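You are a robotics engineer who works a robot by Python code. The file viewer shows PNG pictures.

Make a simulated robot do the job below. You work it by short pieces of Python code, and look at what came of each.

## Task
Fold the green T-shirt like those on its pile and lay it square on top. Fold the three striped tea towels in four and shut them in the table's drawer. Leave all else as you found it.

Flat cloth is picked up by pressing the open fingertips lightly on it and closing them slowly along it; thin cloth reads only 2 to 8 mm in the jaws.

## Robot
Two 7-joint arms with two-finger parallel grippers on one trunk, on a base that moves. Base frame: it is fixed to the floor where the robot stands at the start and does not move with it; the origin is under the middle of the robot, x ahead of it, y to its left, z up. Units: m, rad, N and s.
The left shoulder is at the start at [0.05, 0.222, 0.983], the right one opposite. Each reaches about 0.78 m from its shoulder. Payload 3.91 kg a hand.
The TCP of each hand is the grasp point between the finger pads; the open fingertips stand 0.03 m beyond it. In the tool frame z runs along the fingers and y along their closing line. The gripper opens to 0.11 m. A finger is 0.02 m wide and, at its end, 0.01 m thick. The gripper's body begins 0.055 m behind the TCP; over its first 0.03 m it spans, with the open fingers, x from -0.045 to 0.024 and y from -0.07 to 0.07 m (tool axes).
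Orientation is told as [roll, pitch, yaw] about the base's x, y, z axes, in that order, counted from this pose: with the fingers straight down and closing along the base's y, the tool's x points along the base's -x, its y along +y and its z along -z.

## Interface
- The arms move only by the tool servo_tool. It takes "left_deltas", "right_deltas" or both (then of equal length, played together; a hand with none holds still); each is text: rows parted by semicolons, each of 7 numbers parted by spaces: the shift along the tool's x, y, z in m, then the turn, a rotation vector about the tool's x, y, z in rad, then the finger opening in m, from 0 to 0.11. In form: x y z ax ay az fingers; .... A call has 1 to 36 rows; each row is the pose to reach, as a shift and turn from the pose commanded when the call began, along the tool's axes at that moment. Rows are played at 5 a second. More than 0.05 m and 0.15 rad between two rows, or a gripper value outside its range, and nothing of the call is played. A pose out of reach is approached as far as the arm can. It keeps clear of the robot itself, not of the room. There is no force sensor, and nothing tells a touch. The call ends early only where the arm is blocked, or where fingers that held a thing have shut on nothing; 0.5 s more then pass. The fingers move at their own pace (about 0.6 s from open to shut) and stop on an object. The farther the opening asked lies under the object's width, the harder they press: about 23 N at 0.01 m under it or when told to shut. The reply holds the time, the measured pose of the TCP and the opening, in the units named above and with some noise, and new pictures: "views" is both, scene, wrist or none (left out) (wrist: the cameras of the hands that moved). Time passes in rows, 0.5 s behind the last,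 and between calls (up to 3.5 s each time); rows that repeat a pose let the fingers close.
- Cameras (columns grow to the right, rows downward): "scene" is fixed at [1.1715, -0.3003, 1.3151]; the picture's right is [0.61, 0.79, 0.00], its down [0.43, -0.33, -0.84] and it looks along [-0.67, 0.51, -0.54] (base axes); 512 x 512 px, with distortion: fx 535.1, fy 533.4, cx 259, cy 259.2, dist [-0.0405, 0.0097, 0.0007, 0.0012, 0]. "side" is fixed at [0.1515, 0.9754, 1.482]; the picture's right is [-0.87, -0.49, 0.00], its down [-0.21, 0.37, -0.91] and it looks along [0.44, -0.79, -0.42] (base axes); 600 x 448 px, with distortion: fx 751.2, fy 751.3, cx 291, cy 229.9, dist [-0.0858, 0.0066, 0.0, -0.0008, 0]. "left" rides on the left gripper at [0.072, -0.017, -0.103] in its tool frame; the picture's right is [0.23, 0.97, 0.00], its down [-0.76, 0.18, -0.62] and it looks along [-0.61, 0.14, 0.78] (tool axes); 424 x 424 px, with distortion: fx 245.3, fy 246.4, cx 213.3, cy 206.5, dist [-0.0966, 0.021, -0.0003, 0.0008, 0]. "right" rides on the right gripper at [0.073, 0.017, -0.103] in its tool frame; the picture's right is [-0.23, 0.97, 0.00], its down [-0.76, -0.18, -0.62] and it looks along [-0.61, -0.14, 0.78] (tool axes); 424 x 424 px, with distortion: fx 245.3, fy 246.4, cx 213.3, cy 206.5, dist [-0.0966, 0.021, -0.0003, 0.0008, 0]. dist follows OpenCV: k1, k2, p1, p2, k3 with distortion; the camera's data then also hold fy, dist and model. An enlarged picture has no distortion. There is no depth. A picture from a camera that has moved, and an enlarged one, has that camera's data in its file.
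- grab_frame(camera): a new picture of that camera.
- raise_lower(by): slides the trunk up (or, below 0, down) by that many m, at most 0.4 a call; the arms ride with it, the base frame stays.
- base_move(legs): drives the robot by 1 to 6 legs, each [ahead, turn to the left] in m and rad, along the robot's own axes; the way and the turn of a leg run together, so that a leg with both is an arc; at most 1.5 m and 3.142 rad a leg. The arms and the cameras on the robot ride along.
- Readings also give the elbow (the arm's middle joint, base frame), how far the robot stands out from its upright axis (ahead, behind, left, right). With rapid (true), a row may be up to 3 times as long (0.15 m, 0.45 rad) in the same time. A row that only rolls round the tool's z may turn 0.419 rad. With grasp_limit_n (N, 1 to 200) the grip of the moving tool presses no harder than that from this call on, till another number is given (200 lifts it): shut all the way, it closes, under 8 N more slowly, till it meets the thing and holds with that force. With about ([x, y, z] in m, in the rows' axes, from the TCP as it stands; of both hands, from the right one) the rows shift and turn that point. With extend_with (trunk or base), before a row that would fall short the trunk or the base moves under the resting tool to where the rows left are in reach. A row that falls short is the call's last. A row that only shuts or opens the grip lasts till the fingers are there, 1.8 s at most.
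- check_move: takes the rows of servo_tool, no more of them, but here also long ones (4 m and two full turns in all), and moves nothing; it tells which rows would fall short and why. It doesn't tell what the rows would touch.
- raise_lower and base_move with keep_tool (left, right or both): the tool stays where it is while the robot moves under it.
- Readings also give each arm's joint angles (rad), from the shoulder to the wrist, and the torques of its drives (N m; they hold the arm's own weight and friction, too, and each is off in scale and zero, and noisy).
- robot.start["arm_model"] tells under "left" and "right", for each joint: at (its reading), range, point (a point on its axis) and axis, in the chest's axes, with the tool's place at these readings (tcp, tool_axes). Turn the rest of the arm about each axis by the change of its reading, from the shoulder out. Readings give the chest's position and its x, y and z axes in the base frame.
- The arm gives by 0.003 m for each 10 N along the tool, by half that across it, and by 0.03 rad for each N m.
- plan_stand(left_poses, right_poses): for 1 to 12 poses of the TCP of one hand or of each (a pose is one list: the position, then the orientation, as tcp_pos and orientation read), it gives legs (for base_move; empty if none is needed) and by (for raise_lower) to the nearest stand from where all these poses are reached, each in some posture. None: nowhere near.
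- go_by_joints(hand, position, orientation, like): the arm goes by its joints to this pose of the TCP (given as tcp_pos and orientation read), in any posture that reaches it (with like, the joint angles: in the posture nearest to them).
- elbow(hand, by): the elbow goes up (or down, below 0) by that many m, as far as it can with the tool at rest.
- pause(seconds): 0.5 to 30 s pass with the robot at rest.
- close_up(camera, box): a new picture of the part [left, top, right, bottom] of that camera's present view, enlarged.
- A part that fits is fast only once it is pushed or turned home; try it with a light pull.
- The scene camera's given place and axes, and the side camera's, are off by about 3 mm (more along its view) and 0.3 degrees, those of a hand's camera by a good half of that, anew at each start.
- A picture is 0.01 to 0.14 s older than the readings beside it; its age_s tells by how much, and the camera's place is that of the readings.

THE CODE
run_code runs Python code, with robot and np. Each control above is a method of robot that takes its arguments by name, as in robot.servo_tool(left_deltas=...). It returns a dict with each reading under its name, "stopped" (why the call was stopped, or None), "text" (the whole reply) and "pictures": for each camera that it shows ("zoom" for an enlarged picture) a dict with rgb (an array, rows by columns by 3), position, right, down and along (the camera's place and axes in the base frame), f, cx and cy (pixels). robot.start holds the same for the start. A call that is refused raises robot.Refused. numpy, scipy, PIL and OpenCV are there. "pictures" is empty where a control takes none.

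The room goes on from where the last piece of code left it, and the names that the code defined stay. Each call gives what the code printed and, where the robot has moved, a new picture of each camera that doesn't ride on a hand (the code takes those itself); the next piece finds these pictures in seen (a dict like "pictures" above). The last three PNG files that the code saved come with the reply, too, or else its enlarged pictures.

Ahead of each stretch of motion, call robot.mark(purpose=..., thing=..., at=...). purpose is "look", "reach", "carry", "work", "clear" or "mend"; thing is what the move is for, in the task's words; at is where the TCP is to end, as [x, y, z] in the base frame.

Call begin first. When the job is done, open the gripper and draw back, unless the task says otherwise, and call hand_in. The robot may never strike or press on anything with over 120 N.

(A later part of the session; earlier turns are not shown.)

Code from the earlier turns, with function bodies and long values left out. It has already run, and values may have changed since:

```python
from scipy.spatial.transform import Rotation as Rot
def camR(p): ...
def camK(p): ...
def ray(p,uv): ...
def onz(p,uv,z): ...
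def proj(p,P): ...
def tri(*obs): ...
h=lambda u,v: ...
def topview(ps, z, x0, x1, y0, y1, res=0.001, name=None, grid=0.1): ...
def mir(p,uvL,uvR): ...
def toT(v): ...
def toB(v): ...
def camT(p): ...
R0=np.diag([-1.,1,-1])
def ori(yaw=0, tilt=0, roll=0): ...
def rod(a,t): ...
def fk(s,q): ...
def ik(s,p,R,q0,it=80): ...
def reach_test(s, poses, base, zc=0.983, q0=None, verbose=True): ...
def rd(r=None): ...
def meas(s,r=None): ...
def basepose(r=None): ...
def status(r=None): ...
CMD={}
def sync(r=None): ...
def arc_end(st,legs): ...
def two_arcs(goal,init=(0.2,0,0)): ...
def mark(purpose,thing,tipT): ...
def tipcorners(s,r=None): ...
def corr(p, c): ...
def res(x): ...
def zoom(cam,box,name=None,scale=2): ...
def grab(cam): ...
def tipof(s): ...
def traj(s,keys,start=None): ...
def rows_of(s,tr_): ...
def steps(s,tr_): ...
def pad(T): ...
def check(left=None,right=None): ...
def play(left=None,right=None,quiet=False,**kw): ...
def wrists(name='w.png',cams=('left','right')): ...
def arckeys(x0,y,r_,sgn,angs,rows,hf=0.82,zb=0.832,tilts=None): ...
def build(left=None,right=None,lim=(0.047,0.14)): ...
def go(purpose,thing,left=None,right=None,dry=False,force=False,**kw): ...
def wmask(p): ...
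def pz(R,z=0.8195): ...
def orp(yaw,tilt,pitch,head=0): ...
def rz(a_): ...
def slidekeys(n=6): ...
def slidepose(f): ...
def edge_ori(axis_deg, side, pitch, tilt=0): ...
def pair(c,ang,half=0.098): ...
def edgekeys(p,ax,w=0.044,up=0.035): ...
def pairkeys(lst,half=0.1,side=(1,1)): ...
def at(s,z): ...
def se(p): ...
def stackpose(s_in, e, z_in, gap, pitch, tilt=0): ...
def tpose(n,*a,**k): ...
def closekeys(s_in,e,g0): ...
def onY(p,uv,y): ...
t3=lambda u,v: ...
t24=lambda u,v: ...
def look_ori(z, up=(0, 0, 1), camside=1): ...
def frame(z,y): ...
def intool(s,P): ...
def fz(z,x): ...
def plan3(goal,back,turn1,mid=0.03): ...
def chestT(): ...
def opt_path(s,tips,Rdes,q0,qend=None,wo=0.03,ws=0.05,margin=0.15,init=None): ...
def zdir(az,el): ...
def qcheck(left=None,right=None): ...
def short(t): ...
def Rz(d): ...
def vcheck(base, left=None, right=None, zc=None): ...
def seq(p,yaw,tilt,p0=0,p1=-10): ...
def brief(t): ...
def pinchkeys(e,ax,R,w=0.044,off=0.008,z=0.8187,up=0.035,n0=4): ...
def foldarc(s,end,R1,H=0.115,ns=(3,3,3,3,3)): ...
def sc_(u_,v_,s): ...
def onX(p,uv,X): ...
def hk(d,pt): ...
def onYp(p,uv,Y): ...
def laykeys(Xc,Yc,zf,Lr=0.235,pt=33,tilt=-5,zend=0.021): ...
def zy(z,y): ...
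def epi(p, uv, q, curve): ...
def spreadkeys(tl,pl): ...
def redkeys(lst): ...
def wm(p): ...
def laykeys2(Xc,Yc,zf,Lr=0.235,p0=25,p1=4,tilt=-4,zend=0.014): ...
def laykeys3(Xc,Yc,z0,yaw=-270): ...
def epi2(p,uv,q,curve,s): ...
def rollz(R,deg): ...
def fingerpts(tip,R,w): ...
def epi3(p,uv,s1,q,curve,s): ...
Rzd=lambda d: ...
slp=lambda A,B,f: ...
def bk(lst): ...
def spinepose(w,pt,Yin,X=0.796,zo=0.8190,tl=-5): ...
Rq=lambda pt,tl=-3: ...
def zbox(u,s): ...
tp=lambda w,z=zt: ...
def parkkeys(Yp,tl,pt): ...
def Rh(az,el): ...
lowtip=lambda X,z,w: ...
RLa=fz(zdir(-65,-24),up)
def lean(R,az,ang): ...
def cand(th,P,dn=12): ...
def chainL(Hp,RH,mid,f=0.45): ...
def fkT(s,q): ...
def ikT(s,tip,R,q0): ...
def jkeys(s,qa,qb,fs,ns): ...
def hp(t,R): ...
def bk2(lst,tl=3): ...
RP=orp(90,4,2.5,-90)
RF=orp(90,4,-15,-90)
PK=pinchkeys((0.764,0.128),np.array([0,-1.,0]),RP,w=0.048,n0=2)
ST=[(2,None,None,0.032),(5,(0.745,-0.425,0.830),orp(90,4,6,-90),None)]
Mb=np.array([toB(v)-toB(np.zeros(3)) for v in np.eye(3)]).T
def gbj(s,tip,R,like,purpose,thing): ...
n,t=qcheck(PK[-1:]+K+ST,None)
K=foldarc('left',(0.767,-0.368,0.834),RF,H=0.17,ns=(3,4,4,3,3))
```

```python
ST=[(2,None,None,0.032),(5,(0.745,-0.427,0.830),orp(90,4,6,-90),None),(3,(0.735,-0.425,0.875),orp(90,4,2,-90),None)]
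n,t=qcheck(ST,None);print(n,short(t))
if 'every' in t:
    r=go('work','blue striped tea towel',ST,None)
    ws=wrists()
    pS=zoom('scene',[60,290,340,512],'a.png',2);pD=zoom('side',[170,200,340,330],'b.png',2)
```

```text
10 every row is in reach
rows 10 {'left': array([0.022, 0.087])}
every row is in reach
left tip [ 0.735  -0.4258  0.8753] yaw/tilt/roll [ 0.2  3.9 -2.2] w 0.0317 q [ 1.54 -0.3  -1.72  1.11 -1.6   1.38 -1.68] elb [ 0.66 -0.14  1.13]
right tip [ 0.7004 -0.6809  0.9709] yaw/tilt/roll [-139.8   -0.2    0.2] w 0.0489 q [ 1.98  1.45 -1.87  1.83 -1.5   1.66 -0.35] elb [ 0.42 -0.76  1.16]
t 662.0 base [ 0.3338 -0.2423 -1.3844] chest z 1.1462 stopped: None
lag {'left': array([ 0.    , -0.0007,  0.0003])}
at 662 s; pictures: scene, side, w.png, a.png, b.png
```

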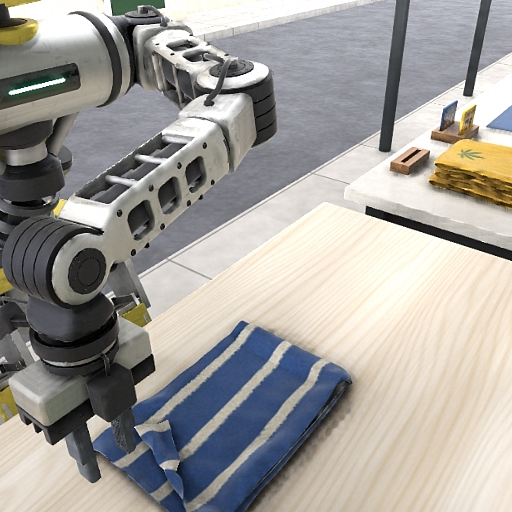

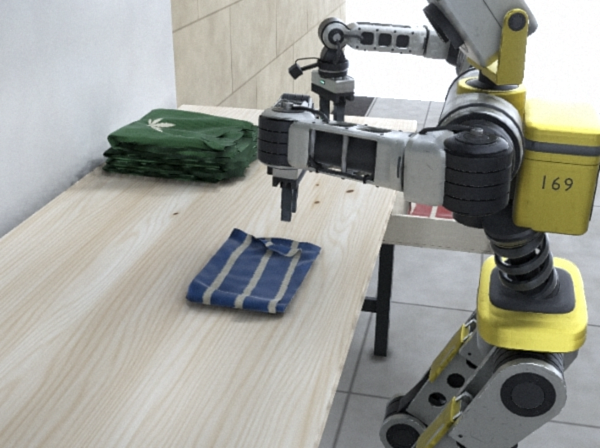

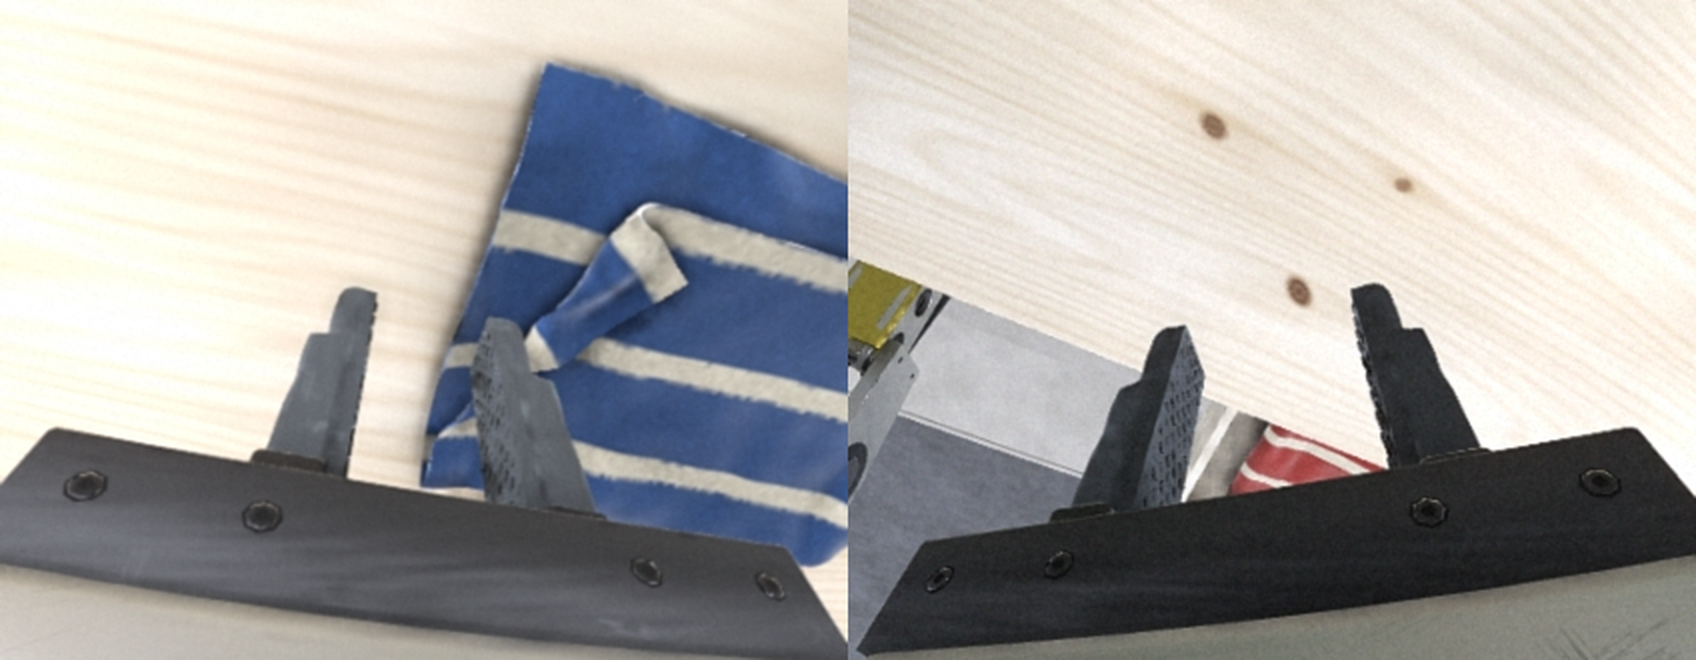

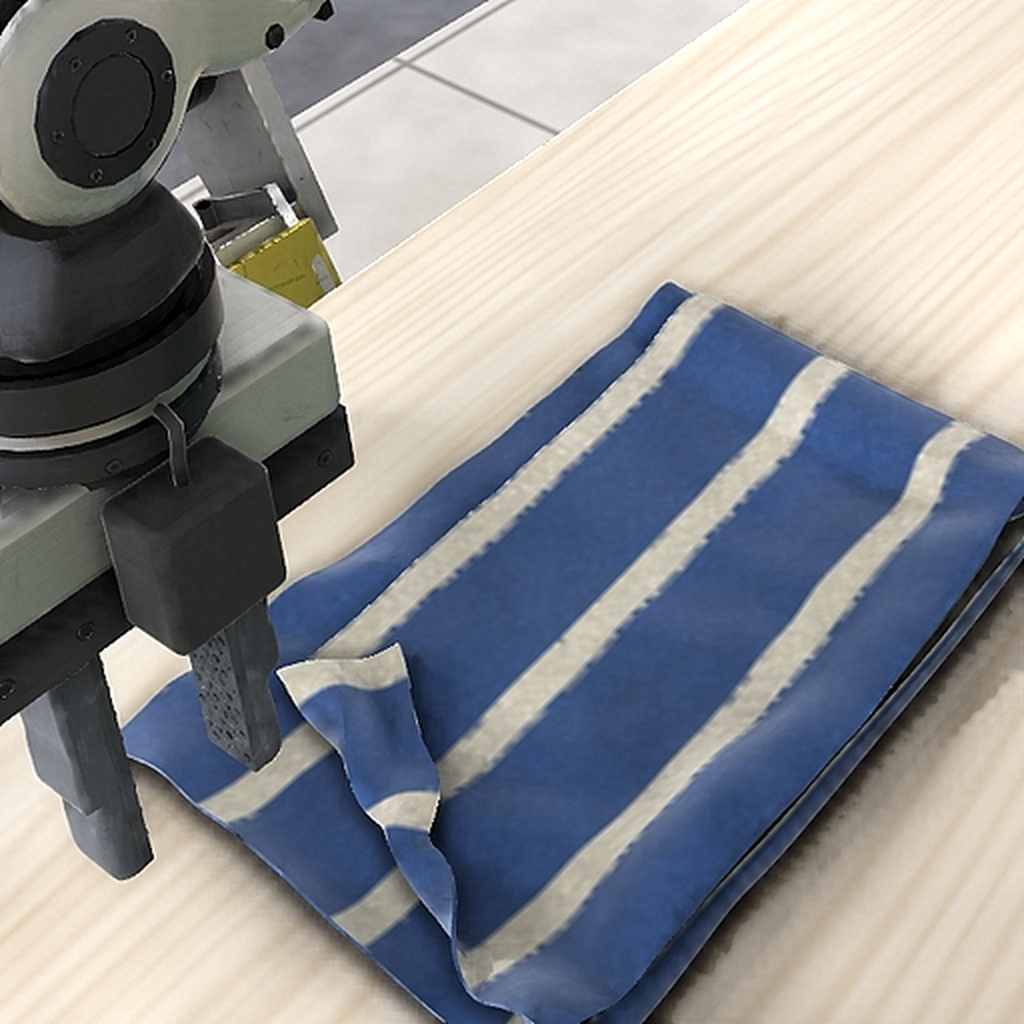

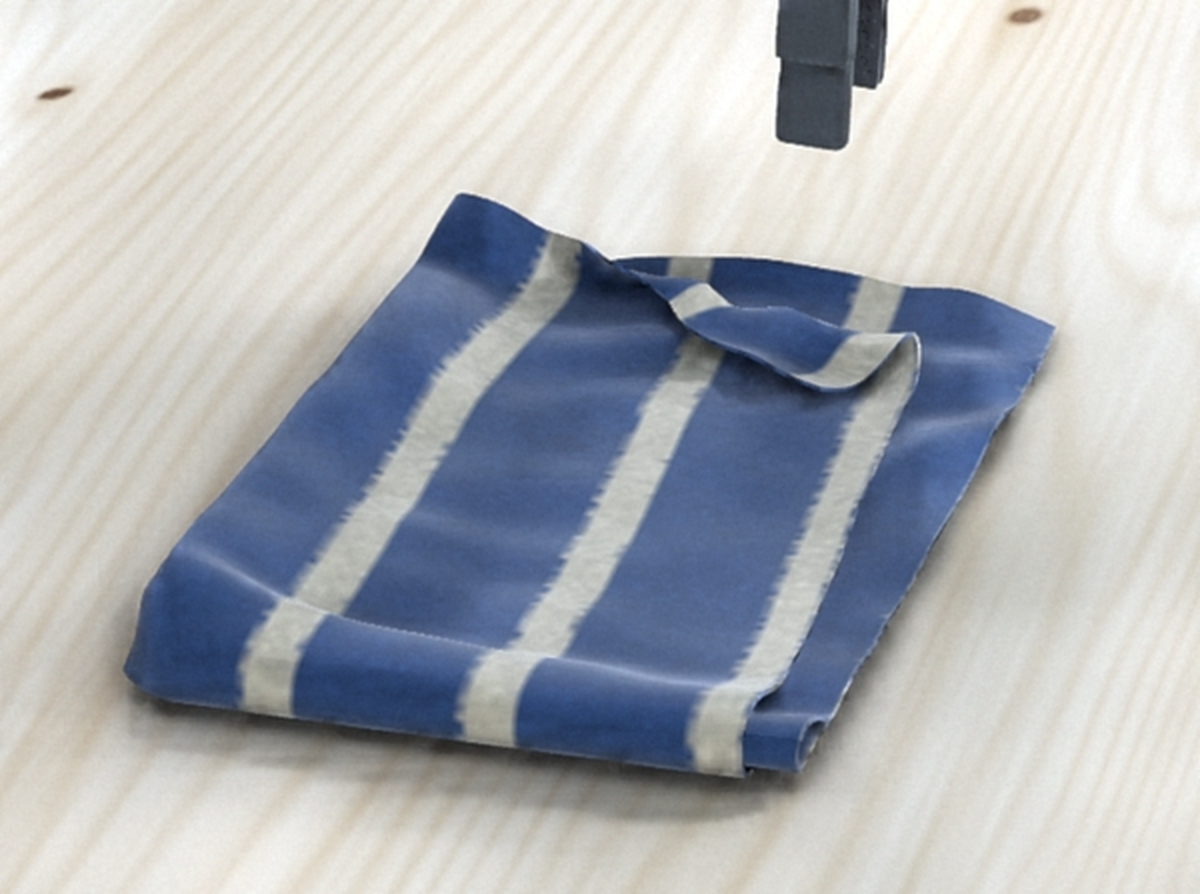

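```python
pL=ws[0]
print('flap corner',tri((pS,h(398,642)),(pD,h(842,392)),(pL,h(688,283))))
print('flap stripe',tri((pS,h(408,680)),(pD,h(805,378)),(pL,h(655,303))))
print('flap fold',tri((pS,h(277,669)),(pD,h(915,333)),(pL,h(648,204))))
print('mid stripe',tri((pS,h(438,795)),(pD,h(685,320))))
print('layer3 corner',tri((pS,h(122,728)),(pD,h(1054,326)),(pL,h(548,64))))
print('top stripe',epi(pS,(500,505),pD,[(885,370),(850,480),(800,600),(760,680)]))
print('top stripe',epi(pS,(560,680),pD,[(700,355),(640,470),(570,590),(540,645)]))
topview([pS],0.827,0.6,0.95,-0.48,-0.08,0.0005,'a.png',0.05);
```

```text
flap corner (array([ 0.7126, -0.3335,  0.8317]), [0.001, 0.0032, 0.0026])
flap stripe (array([ 0.7246, -0.341 ,  0.8307]), [0.0013, 0.0027, 0.0022])
flap fold (array([ 0.694 , -0.3643,  0.8359]), [0.0014, 0.0018, 0.0021])
mid stripe (array([ 0.7634, -0.3661,  0.8318]), [0.0002, 0.0002])
layer3 corner (array([ 0.6645, -0.4053,  0.8228]), [0.0019, 0.0004, 0.0019])
top stripe (array([ 0.6958, -0.2684,  0.827 ]), [0.0, 0.0])
top stripe (array([ 0.7574, -0.3075,  0.8205]), [0.0, 0.0])
at 662 s; pictures: a.png
```

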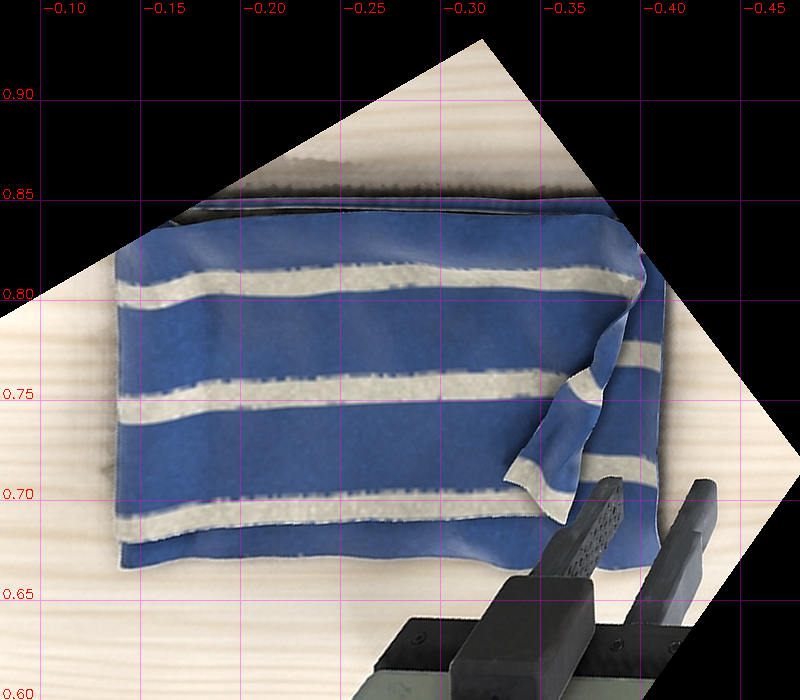

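```python
Rb_=orp(90,2,2,-90)
KL=[(4,(0.735,-0.335,0.862),Rb_,0.012),(3,(0.733,-0.315,0.829),None,0.012),(4,(0.718,-0.365,0.8278),None,None),(4,(0.702,-0.422,0.8272),None,None),(3,(0.70,-0.42,0.872),None,0.02)]
r=go('mend','blue striped tea towel',KL,None)
ws=wrists()
pS=zoom('scene',[60,290,340,512],'a.png',2);pD=zoom('side',[170,200,340,330],'b.png',2)
```

```text
rows 18 {'left': array([0.031, 0.01 ])}
every row is in reach
left tip [ 0.6996 -0.4203  0.8722] yaw/tilt/roll [ 0.2  2.1 -2. ] w 0.0203 q [ 1.53 -0.27 -1.71  1.26 -1.61  1.4  -1.57] elb [ 0.67 -0.13  1.13]
right tip [ 0.7004 -0.6808  0.9709] yaw/tilt/roll [-139.8   -0.2    0.2] w 0.0489 q [ 1.98  1.45 -1.87  1.83 -1.5   1.66 -0.35] elb [ 0.42 -0.76  1.16]
t 666.1 base [ 0.3338 -0.2423 -1.3844] chest z 1.1462 stopped: None
lag {'left': array([-0.0004, -0.0003,  0.0002])}
at 666 s; pictures: scene, side, w.png, a.png, b.png
```

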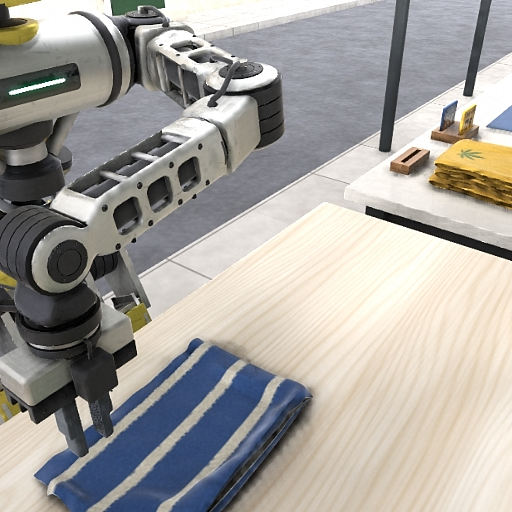

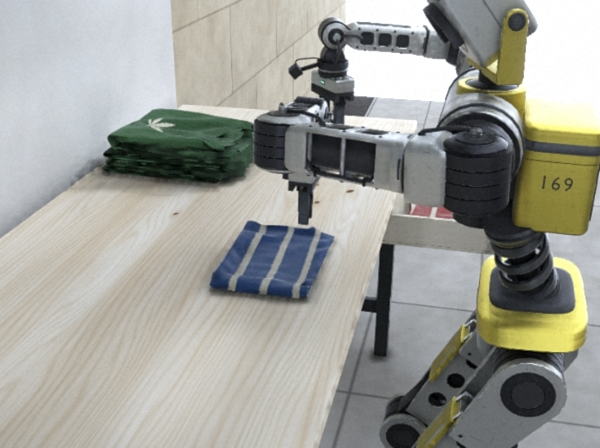

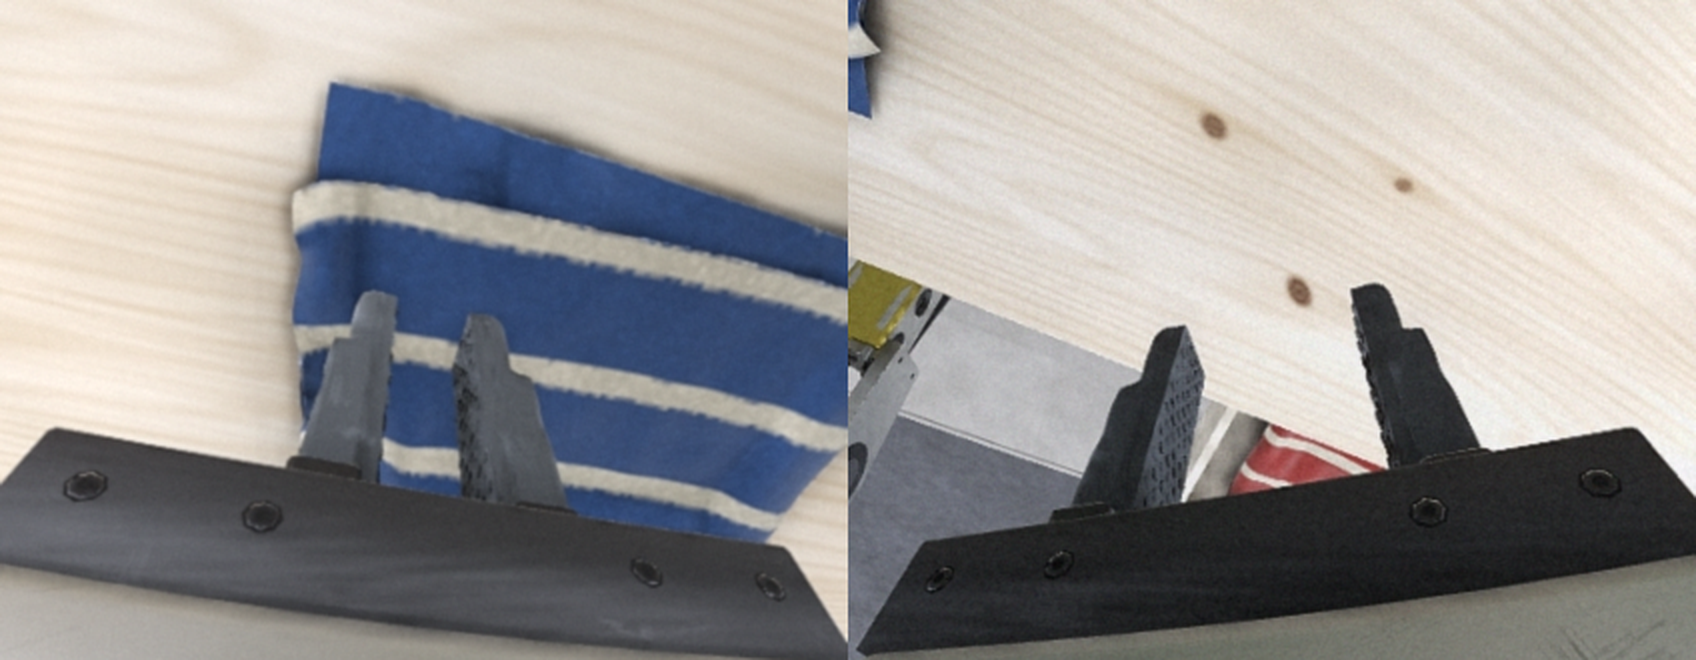

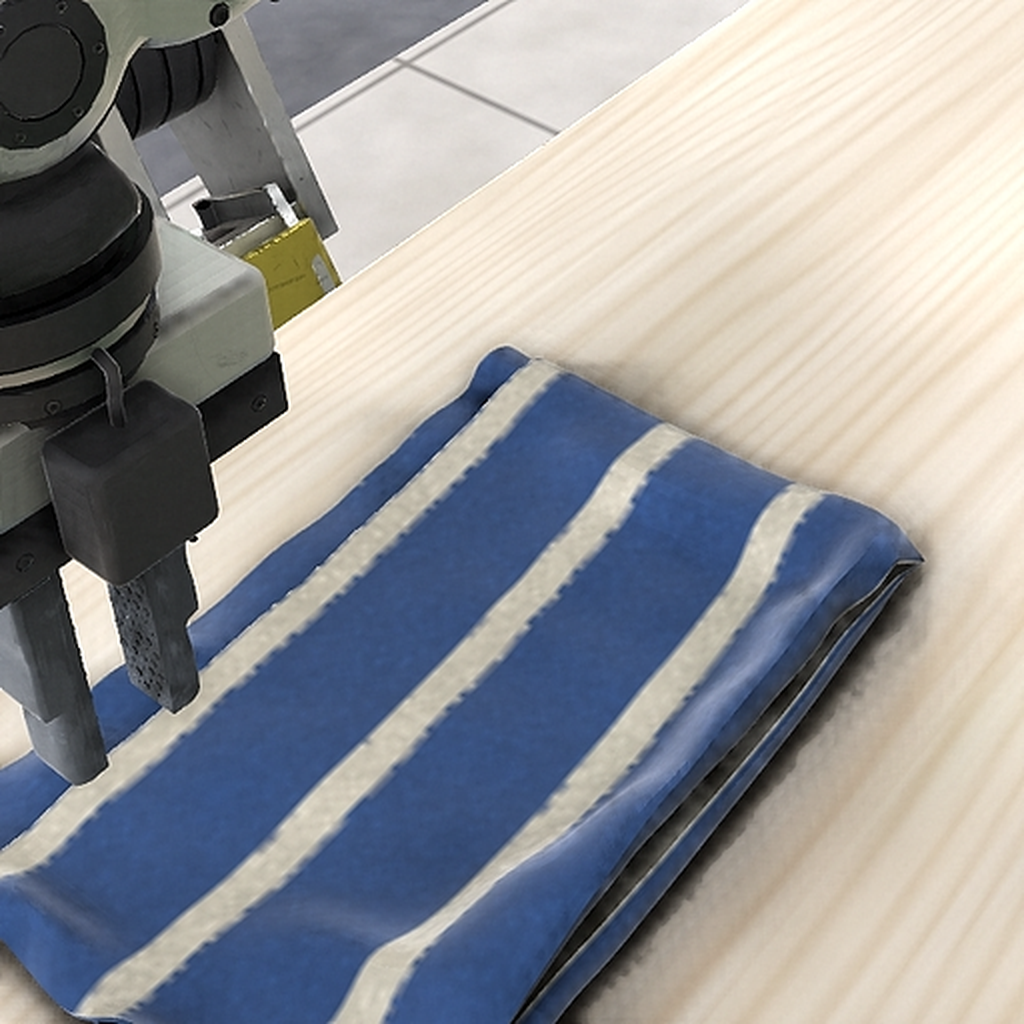

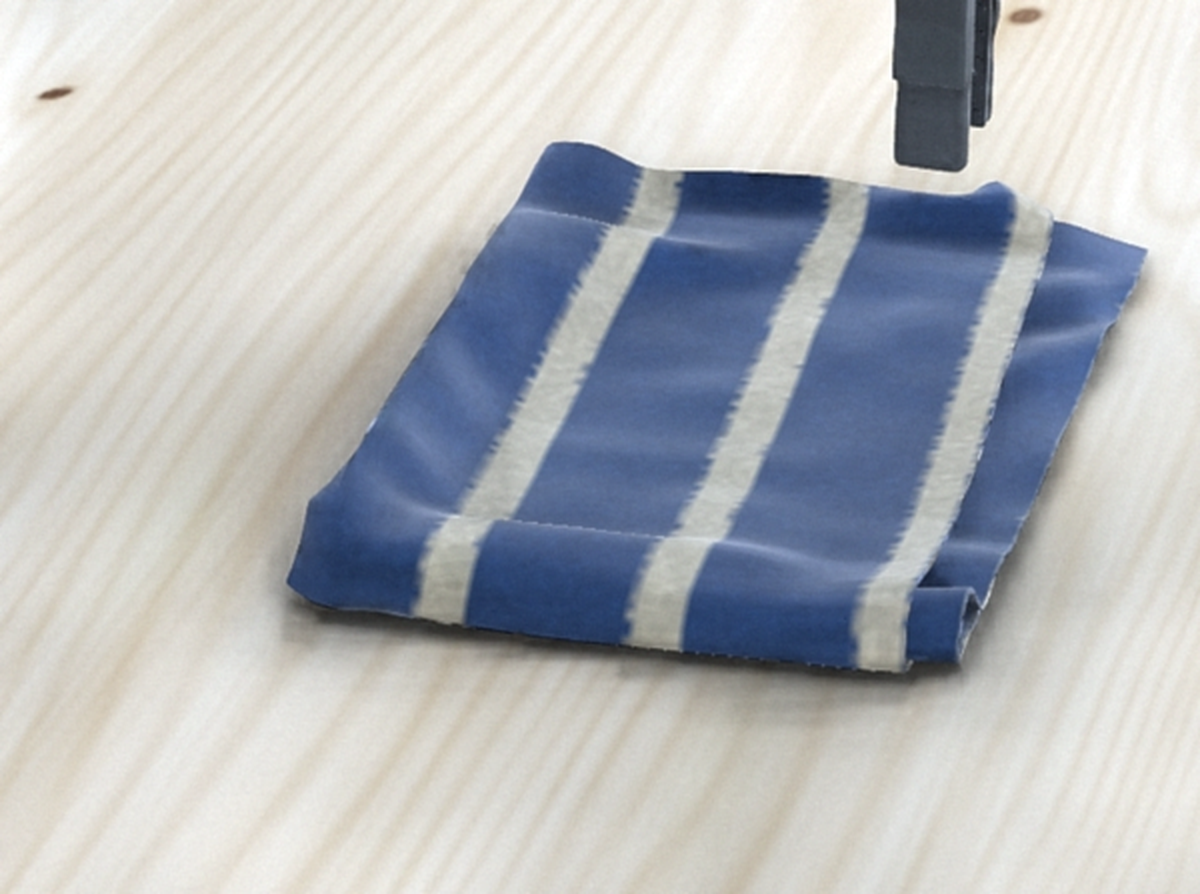

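```python
topview([pS],0.827,0.6,0.9,-0.5,-0.14,0.0005,'a.png',0.05);topview([pD],0.827,0.6,0.9,-0.52,-0.14,0.0005,'b.png',0.05);topview([wm(ws[0])],0.827,0.6,0.9,-0.52,-0.14,0.0005,'c.png',0.05);
print(tri((pS,h(922,561)),(pD,h(288,583))))
for uv,cur in [((672,426),[(690,545),(660,590),(650,650)]),((810,488),[(480,520),(445,570),(440,622)]),((545,360),[(905,570),(885,620),(885,668)])]:
    print(epi(pS,uv,pD,cur))
print(onz(pD,h(655,650),0.823),onz(pD,h(440,622),0.823),onz(pD,h(885,668),0.823))
```

```text
(array([ 0.8249, -0.2025,  0.8271]), [0.0005, 0.0005])
(array([ 0.7252, -0.2108,  0.8367]), [0.0, 0.0])
(array([ 0.7815, -0.2064,  0.8374]), [0.0, 0.0])
(array([ 0.6663, -0.2119,  0.8366]), [0.0, 0.0])
[ 0.725  -0.1981  0.823 ] [ 0.7829 -0.1988  0.823 ] [ 0.6658 -0.2031  0.823 ]
at 666 s; pictures: a.png, b.png, c.png
```

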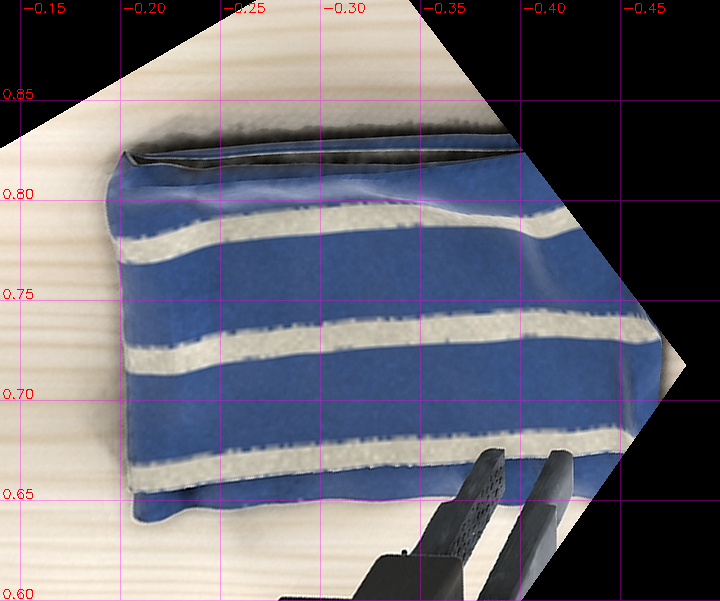

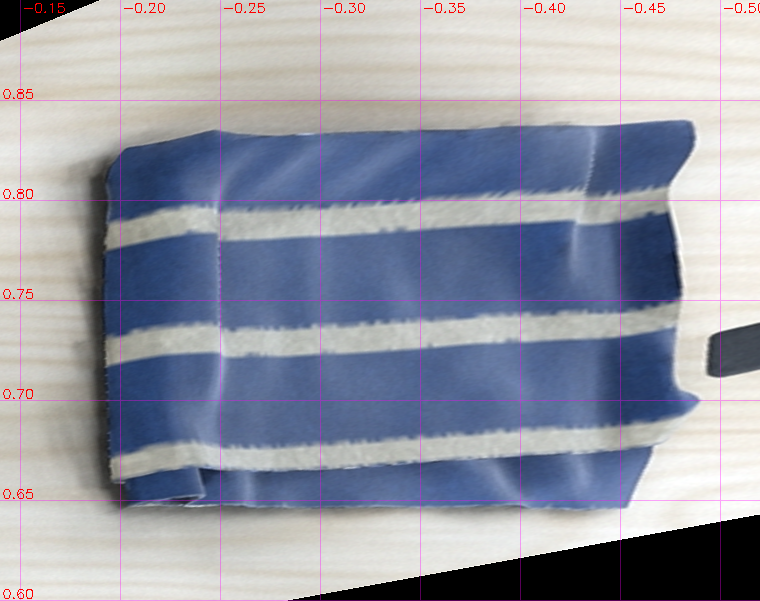

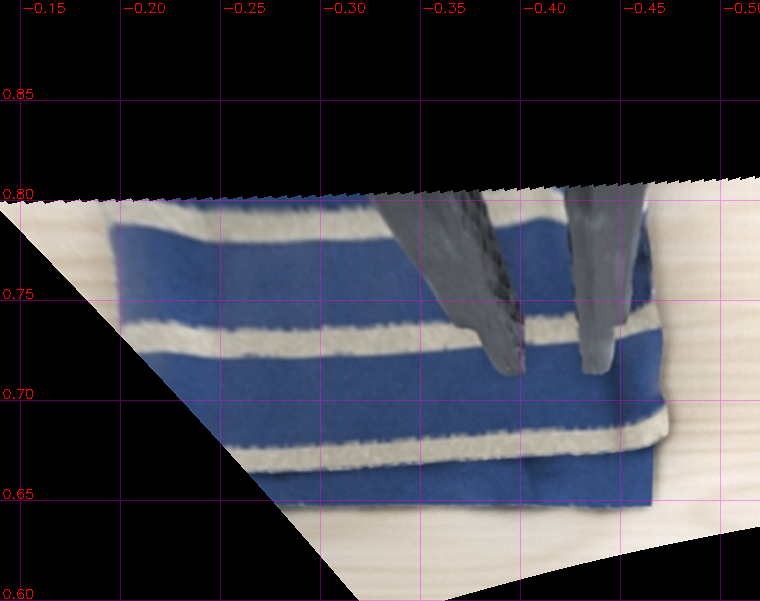

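```python
Ysp=-0.198;Yin=Ysp+0.009-0.066;Xs=0.738
sp=lambda w,pt:spinepose(w,pt,Yin,X=Xs)
t0,Rs0=sp(0.066,3)
KL=[(6,(0.70,-0.22,0.95),slp(CMD['left'][1],RLa,0.35),0.03),(9,(0.68,0.03,1.0),RLa,0.04)]
KR=[(6,(0.71,-0.56,0.955),slp(CMD['right'][1],Rs0,0.35),0.056),(10,t0+[0,0,0.05],Rs0,0.066)]
n,t=qcheck(KL,KR+[(3,t0,None,None)]);print(n,short(t))
if 'every' in t:
    r=go('reach','blue striped tea towel',KL,KR)
    ws=wrists()
    topview([wm(ws[1])],0.829,0.6,0.9,-0.40,-0.12,0.0004,'c.png',0.05);
```

```text
19 every row is in reach
rows 19 {'left': array([0.043, 0.139]), 'right': array([0.039, 0.044])}
every row is in reach
left tip [0.6804 0.0297 0.9995] yaw/tilt/roll [114.9 -66.   -0.3] w 0.0393 q [ 1.27  1.9  -1.56  2.14 -0.38  0.81 -1.57] elb [0.32 0.27 1.17]
right tip [ 0.7375 -0.2229  0.8723] yaw/tilt/roll [-179.9   -5.2    2.9] w 0.0668 q [ 1.7   0.1  -1.9   1.65 -1.56  1.29  1.51] elb [ 0.67 -0.48  1.18]
t 670.2 base [ 0.3338 -0.2423 -1.3844] chest z 1.1469 stopped: None
lag {'left': array([ 0.0003, -0.0003, -0.0005]), 'right': array([-0.0006, -0.0009,  0.0001])}
at 670 s; pictures: scene, side, w.png, c.png
```

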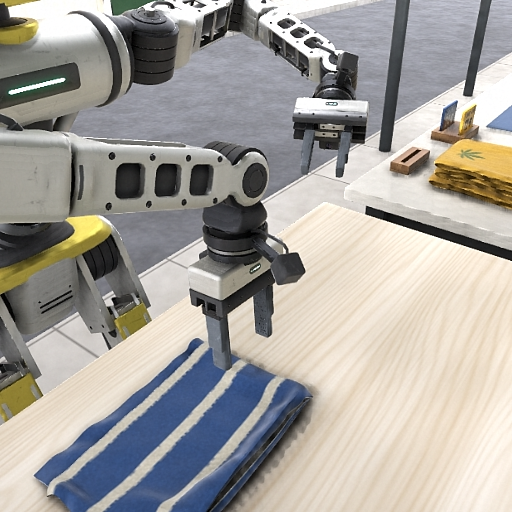

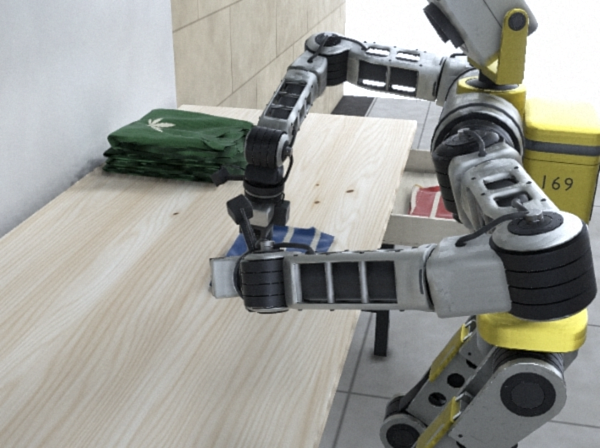

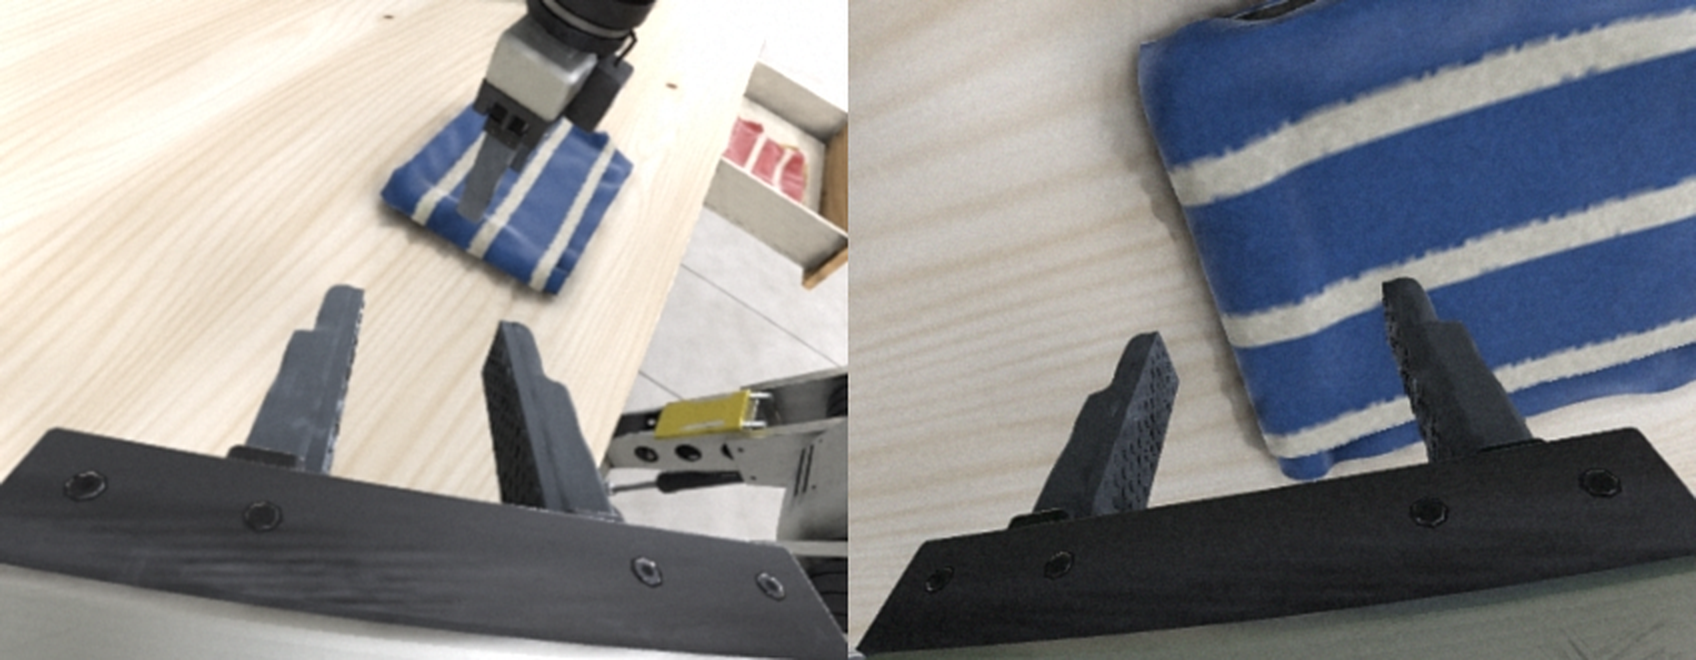

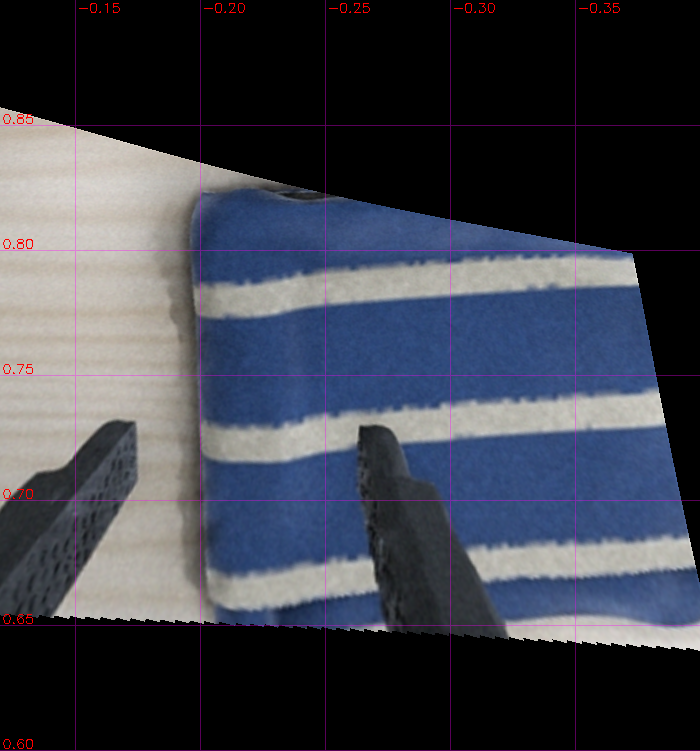

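```python
Yin=-0.200+0.009-0.066
t0,Rs0=sp(0.066,3)
KR=[(2,t0+[0,0,0.02],Rs0,0.066),(3,t0,Rs0,0.066),(1,None,None,None)]
for n_,w_,p_ in [(3,0.048,3.6),(3,0.026,5.3),(2,0.014,6.5)]:
    t_,R_=sp(w_,p_);KR.append((n_,t_,R_,w_))
t_,R_=sp(0.007,6.5);KR+=[(2,t_,R_,0.0),(1,None,None,0.0),(3,t_+[0,-0.004,0.04],Rq(4,-4),None)]
r=go('reach','blue striped tea towel',None,KR)
ws=wrists()
pS=zoom('scene',[60,290,340,512],'a.png',2)
pL=zoom('left',[170,20,340,190],'b.png',2)
```

```text
rows 20 {'right': array([0.019, 0.019])}
every row is in reach
left tip [0.6801 0.0297 0.999 ] yaw/tilt/roll [114.9 -65.9  -0.3] w 0.0393 q [ 1.27  1.9  -1.55  2.15 -0.39  0.81 -1.56] elb [0.32 0.27 1.17]
right tip [ 0.7381 -0.2589  0.8614] yaw/tilt/roll [-179.6   -4.2    4.2] w 0.0065 q [ 1.72  0.18 -1.95  1.71 -1.56  1.27  1.48] elb [ 0.67 -0.51  1.18]
t 674.7 base [ 0.3338 -0.2423 -1.3844] chest z 1.1448 stopped: None
lag {'right': array([-0.    , -0.0013, -0.    ])}
at 675 s; pictures: scene, side, w.png, a.png, b.png
```

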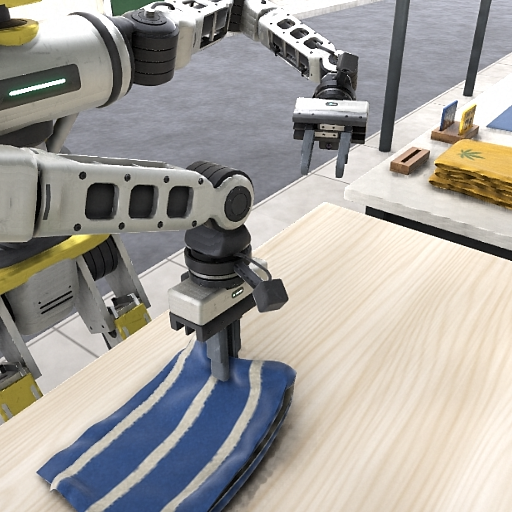

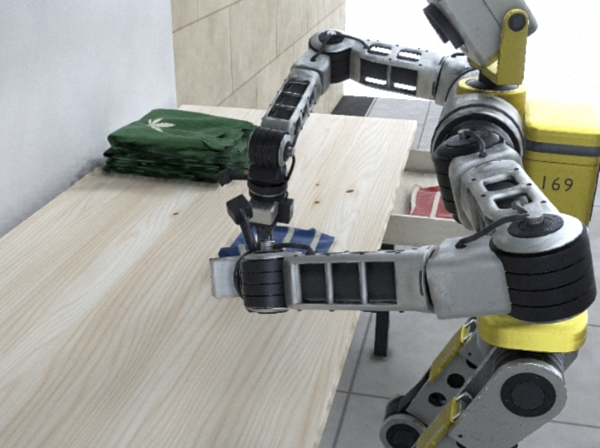

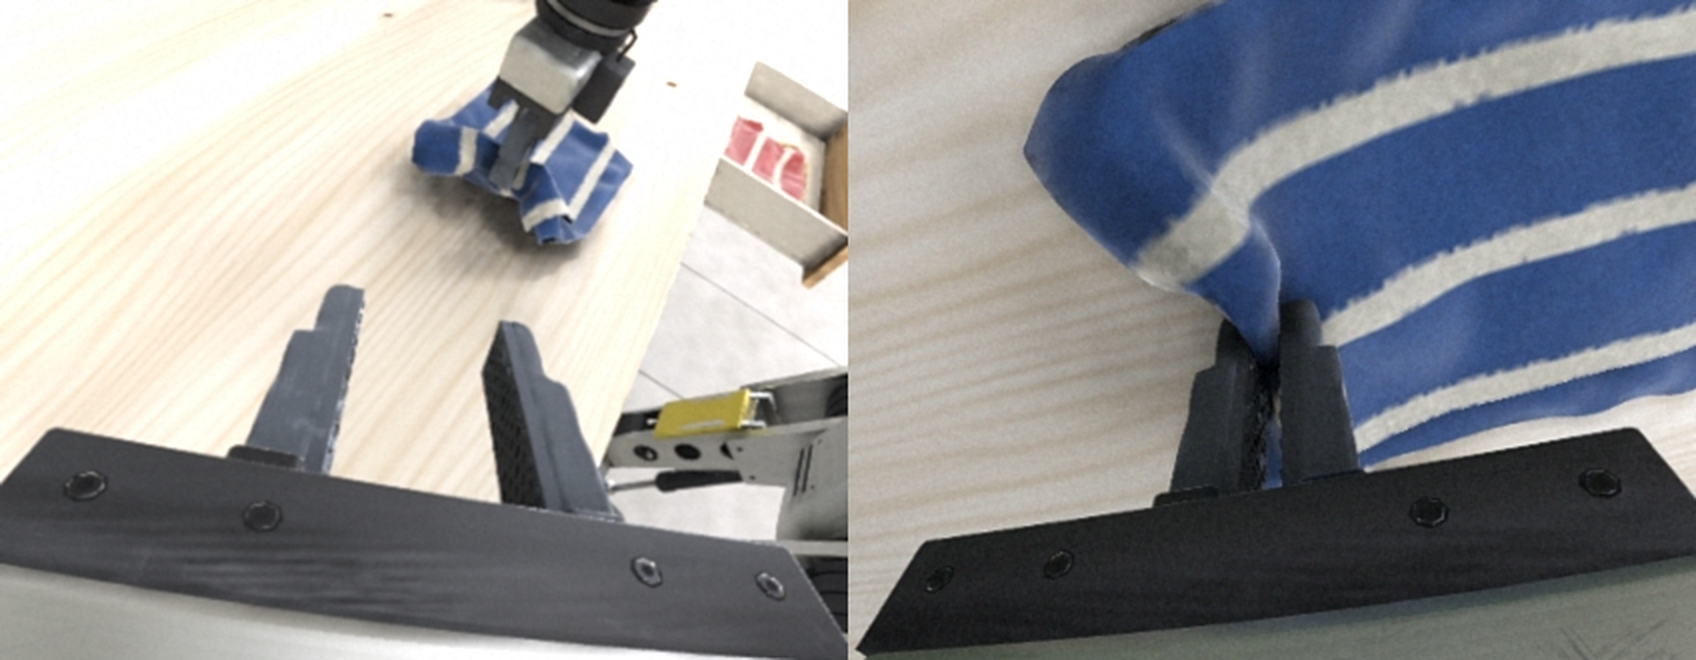

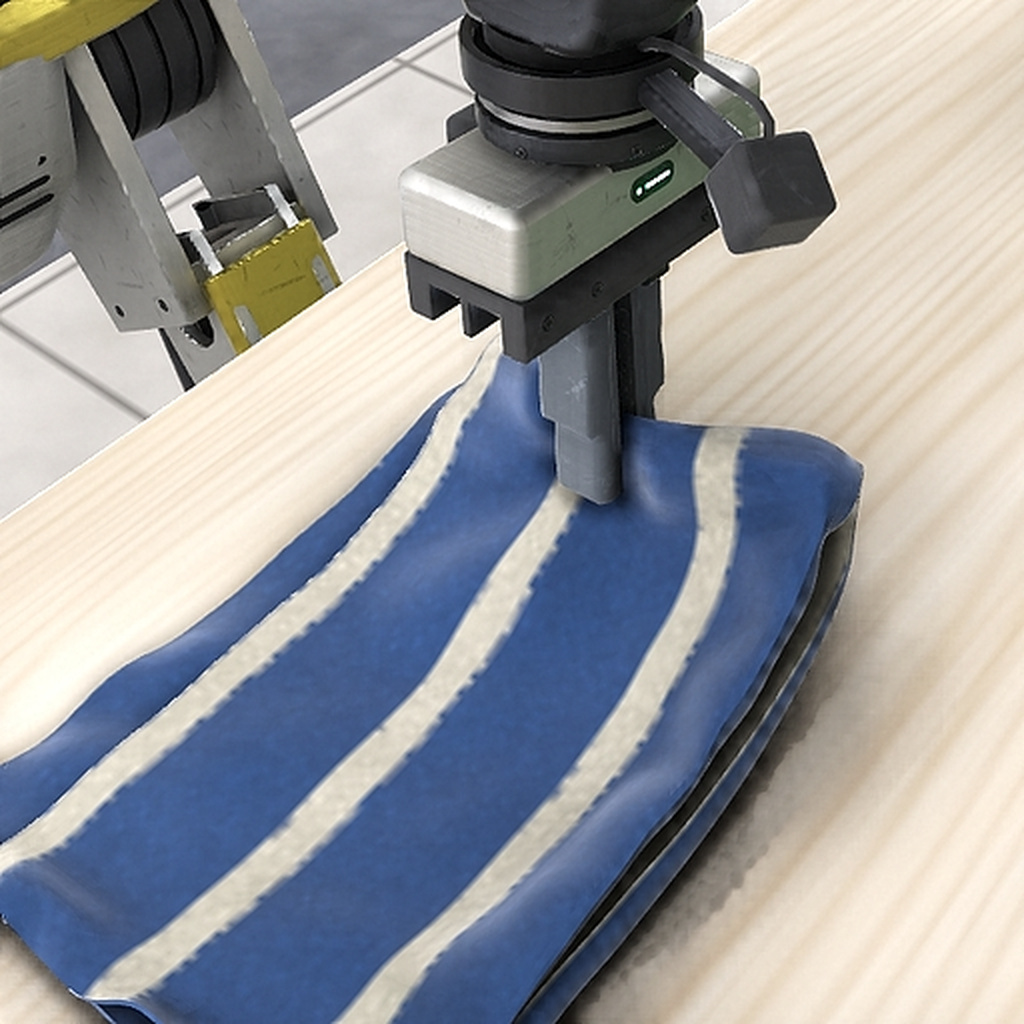

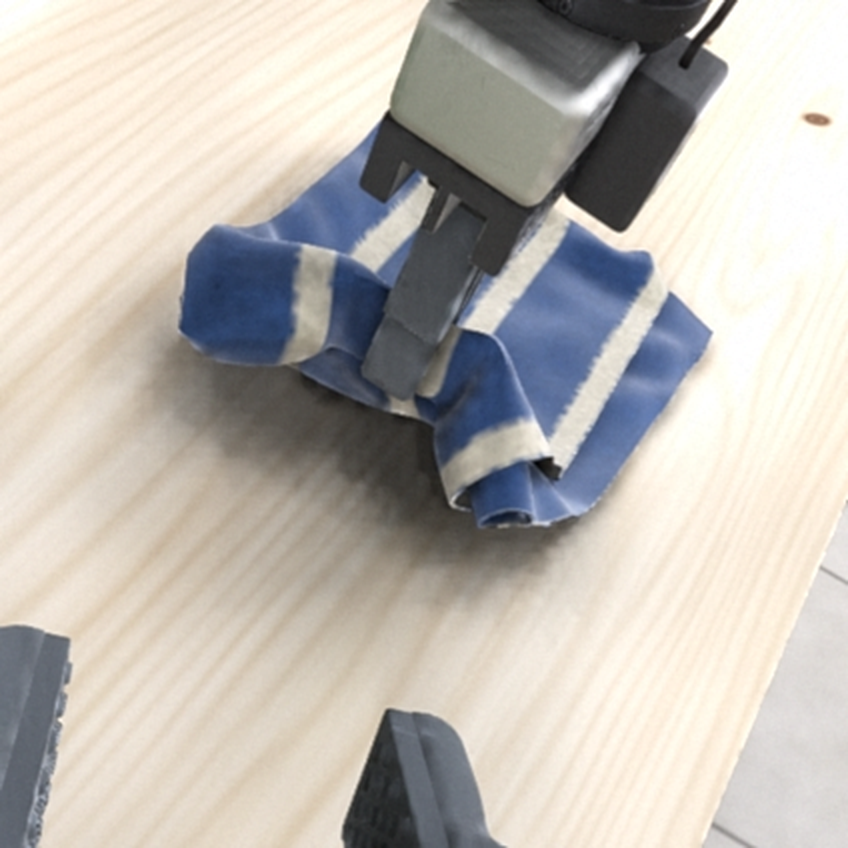

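```python
KC=[(4,(0.738,-0.30,0.955),Rq(2),None),(4,(0.73,-0.40,1.055),Rq(-2),None),(3,(0.685,-0.51,1.095),Rq(-8),None),(5,(0.54,-0.635,1.095),Rq(-20),None),(4,(0.445,-0.655,1.06),Rq(-26),None),(4,(0.44,-0.675,0.965),Rq(-24),None)]
KD=[(4,(0.44,-0.76,0.945),Rq(-20),None),(4,(0.44,-0.855,0.925),Rq(-15),None),(4,(0.44,-0.925,0.855),Rq(-10),None),(4,(0.44,-0.99,0.785),Rq(-3),None),(3,(0.44,-1.012,0.758),Rq(-1),None)]
KS=[(2,(0.44,-0.996,0.758),None,0.034),(5,(0.44,-1.082,0.75),Rq(20),None)]
n,t=qcheck(None,KC+KD+KS);print(n,short(t))
```

```text
50 every row is in reach
at 675 s; pictures: scene, side
```

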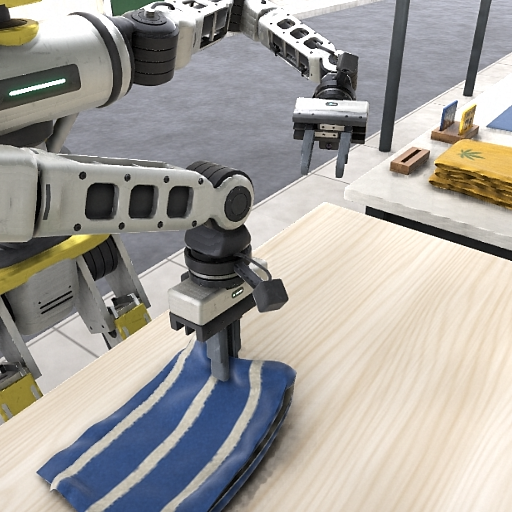

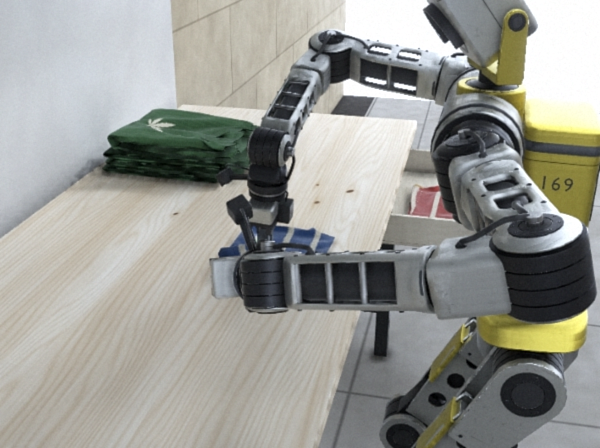

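```python
r=go('carry','blue striped tea towel',None,KC)
ws=wrists()
pD=zoom('side',[340,60,520,260],'a.png',2)
pL=zoom('left',[300,0,424,150],'b.png',2)
```

```text
rows 24 {'right': array([0.047, 0.044])}
every row is in reach
left tip [0.6797 0.0296 0.9995] yaw/tilt/roll [114.6 -65.9  -0.4] w 0.0393 q [ 1.26  1.9  -1.54  2.15 -0.38  0.81 -1.57] elb [0.32 0.27 1.17]
right tip [ 0.4397 -0.6758  0.9644] yaw/tilt/roll [179.1  -3.  -24. ] w 0.0062 q [ 1.6   2.44 -1.5   2.19 -1.12  1.71 -0.23] elb [ 0.16 -0.67  1.14]
t 680.1 base [ 0.3338 -0.2423 -1.3844] chest z 1.1456 stopped: None
lag {'right': array([-0.0004, -0.0008, -0.0006])}
at 682 s; pictures: scene, side, w.png, a.png, b.png
```

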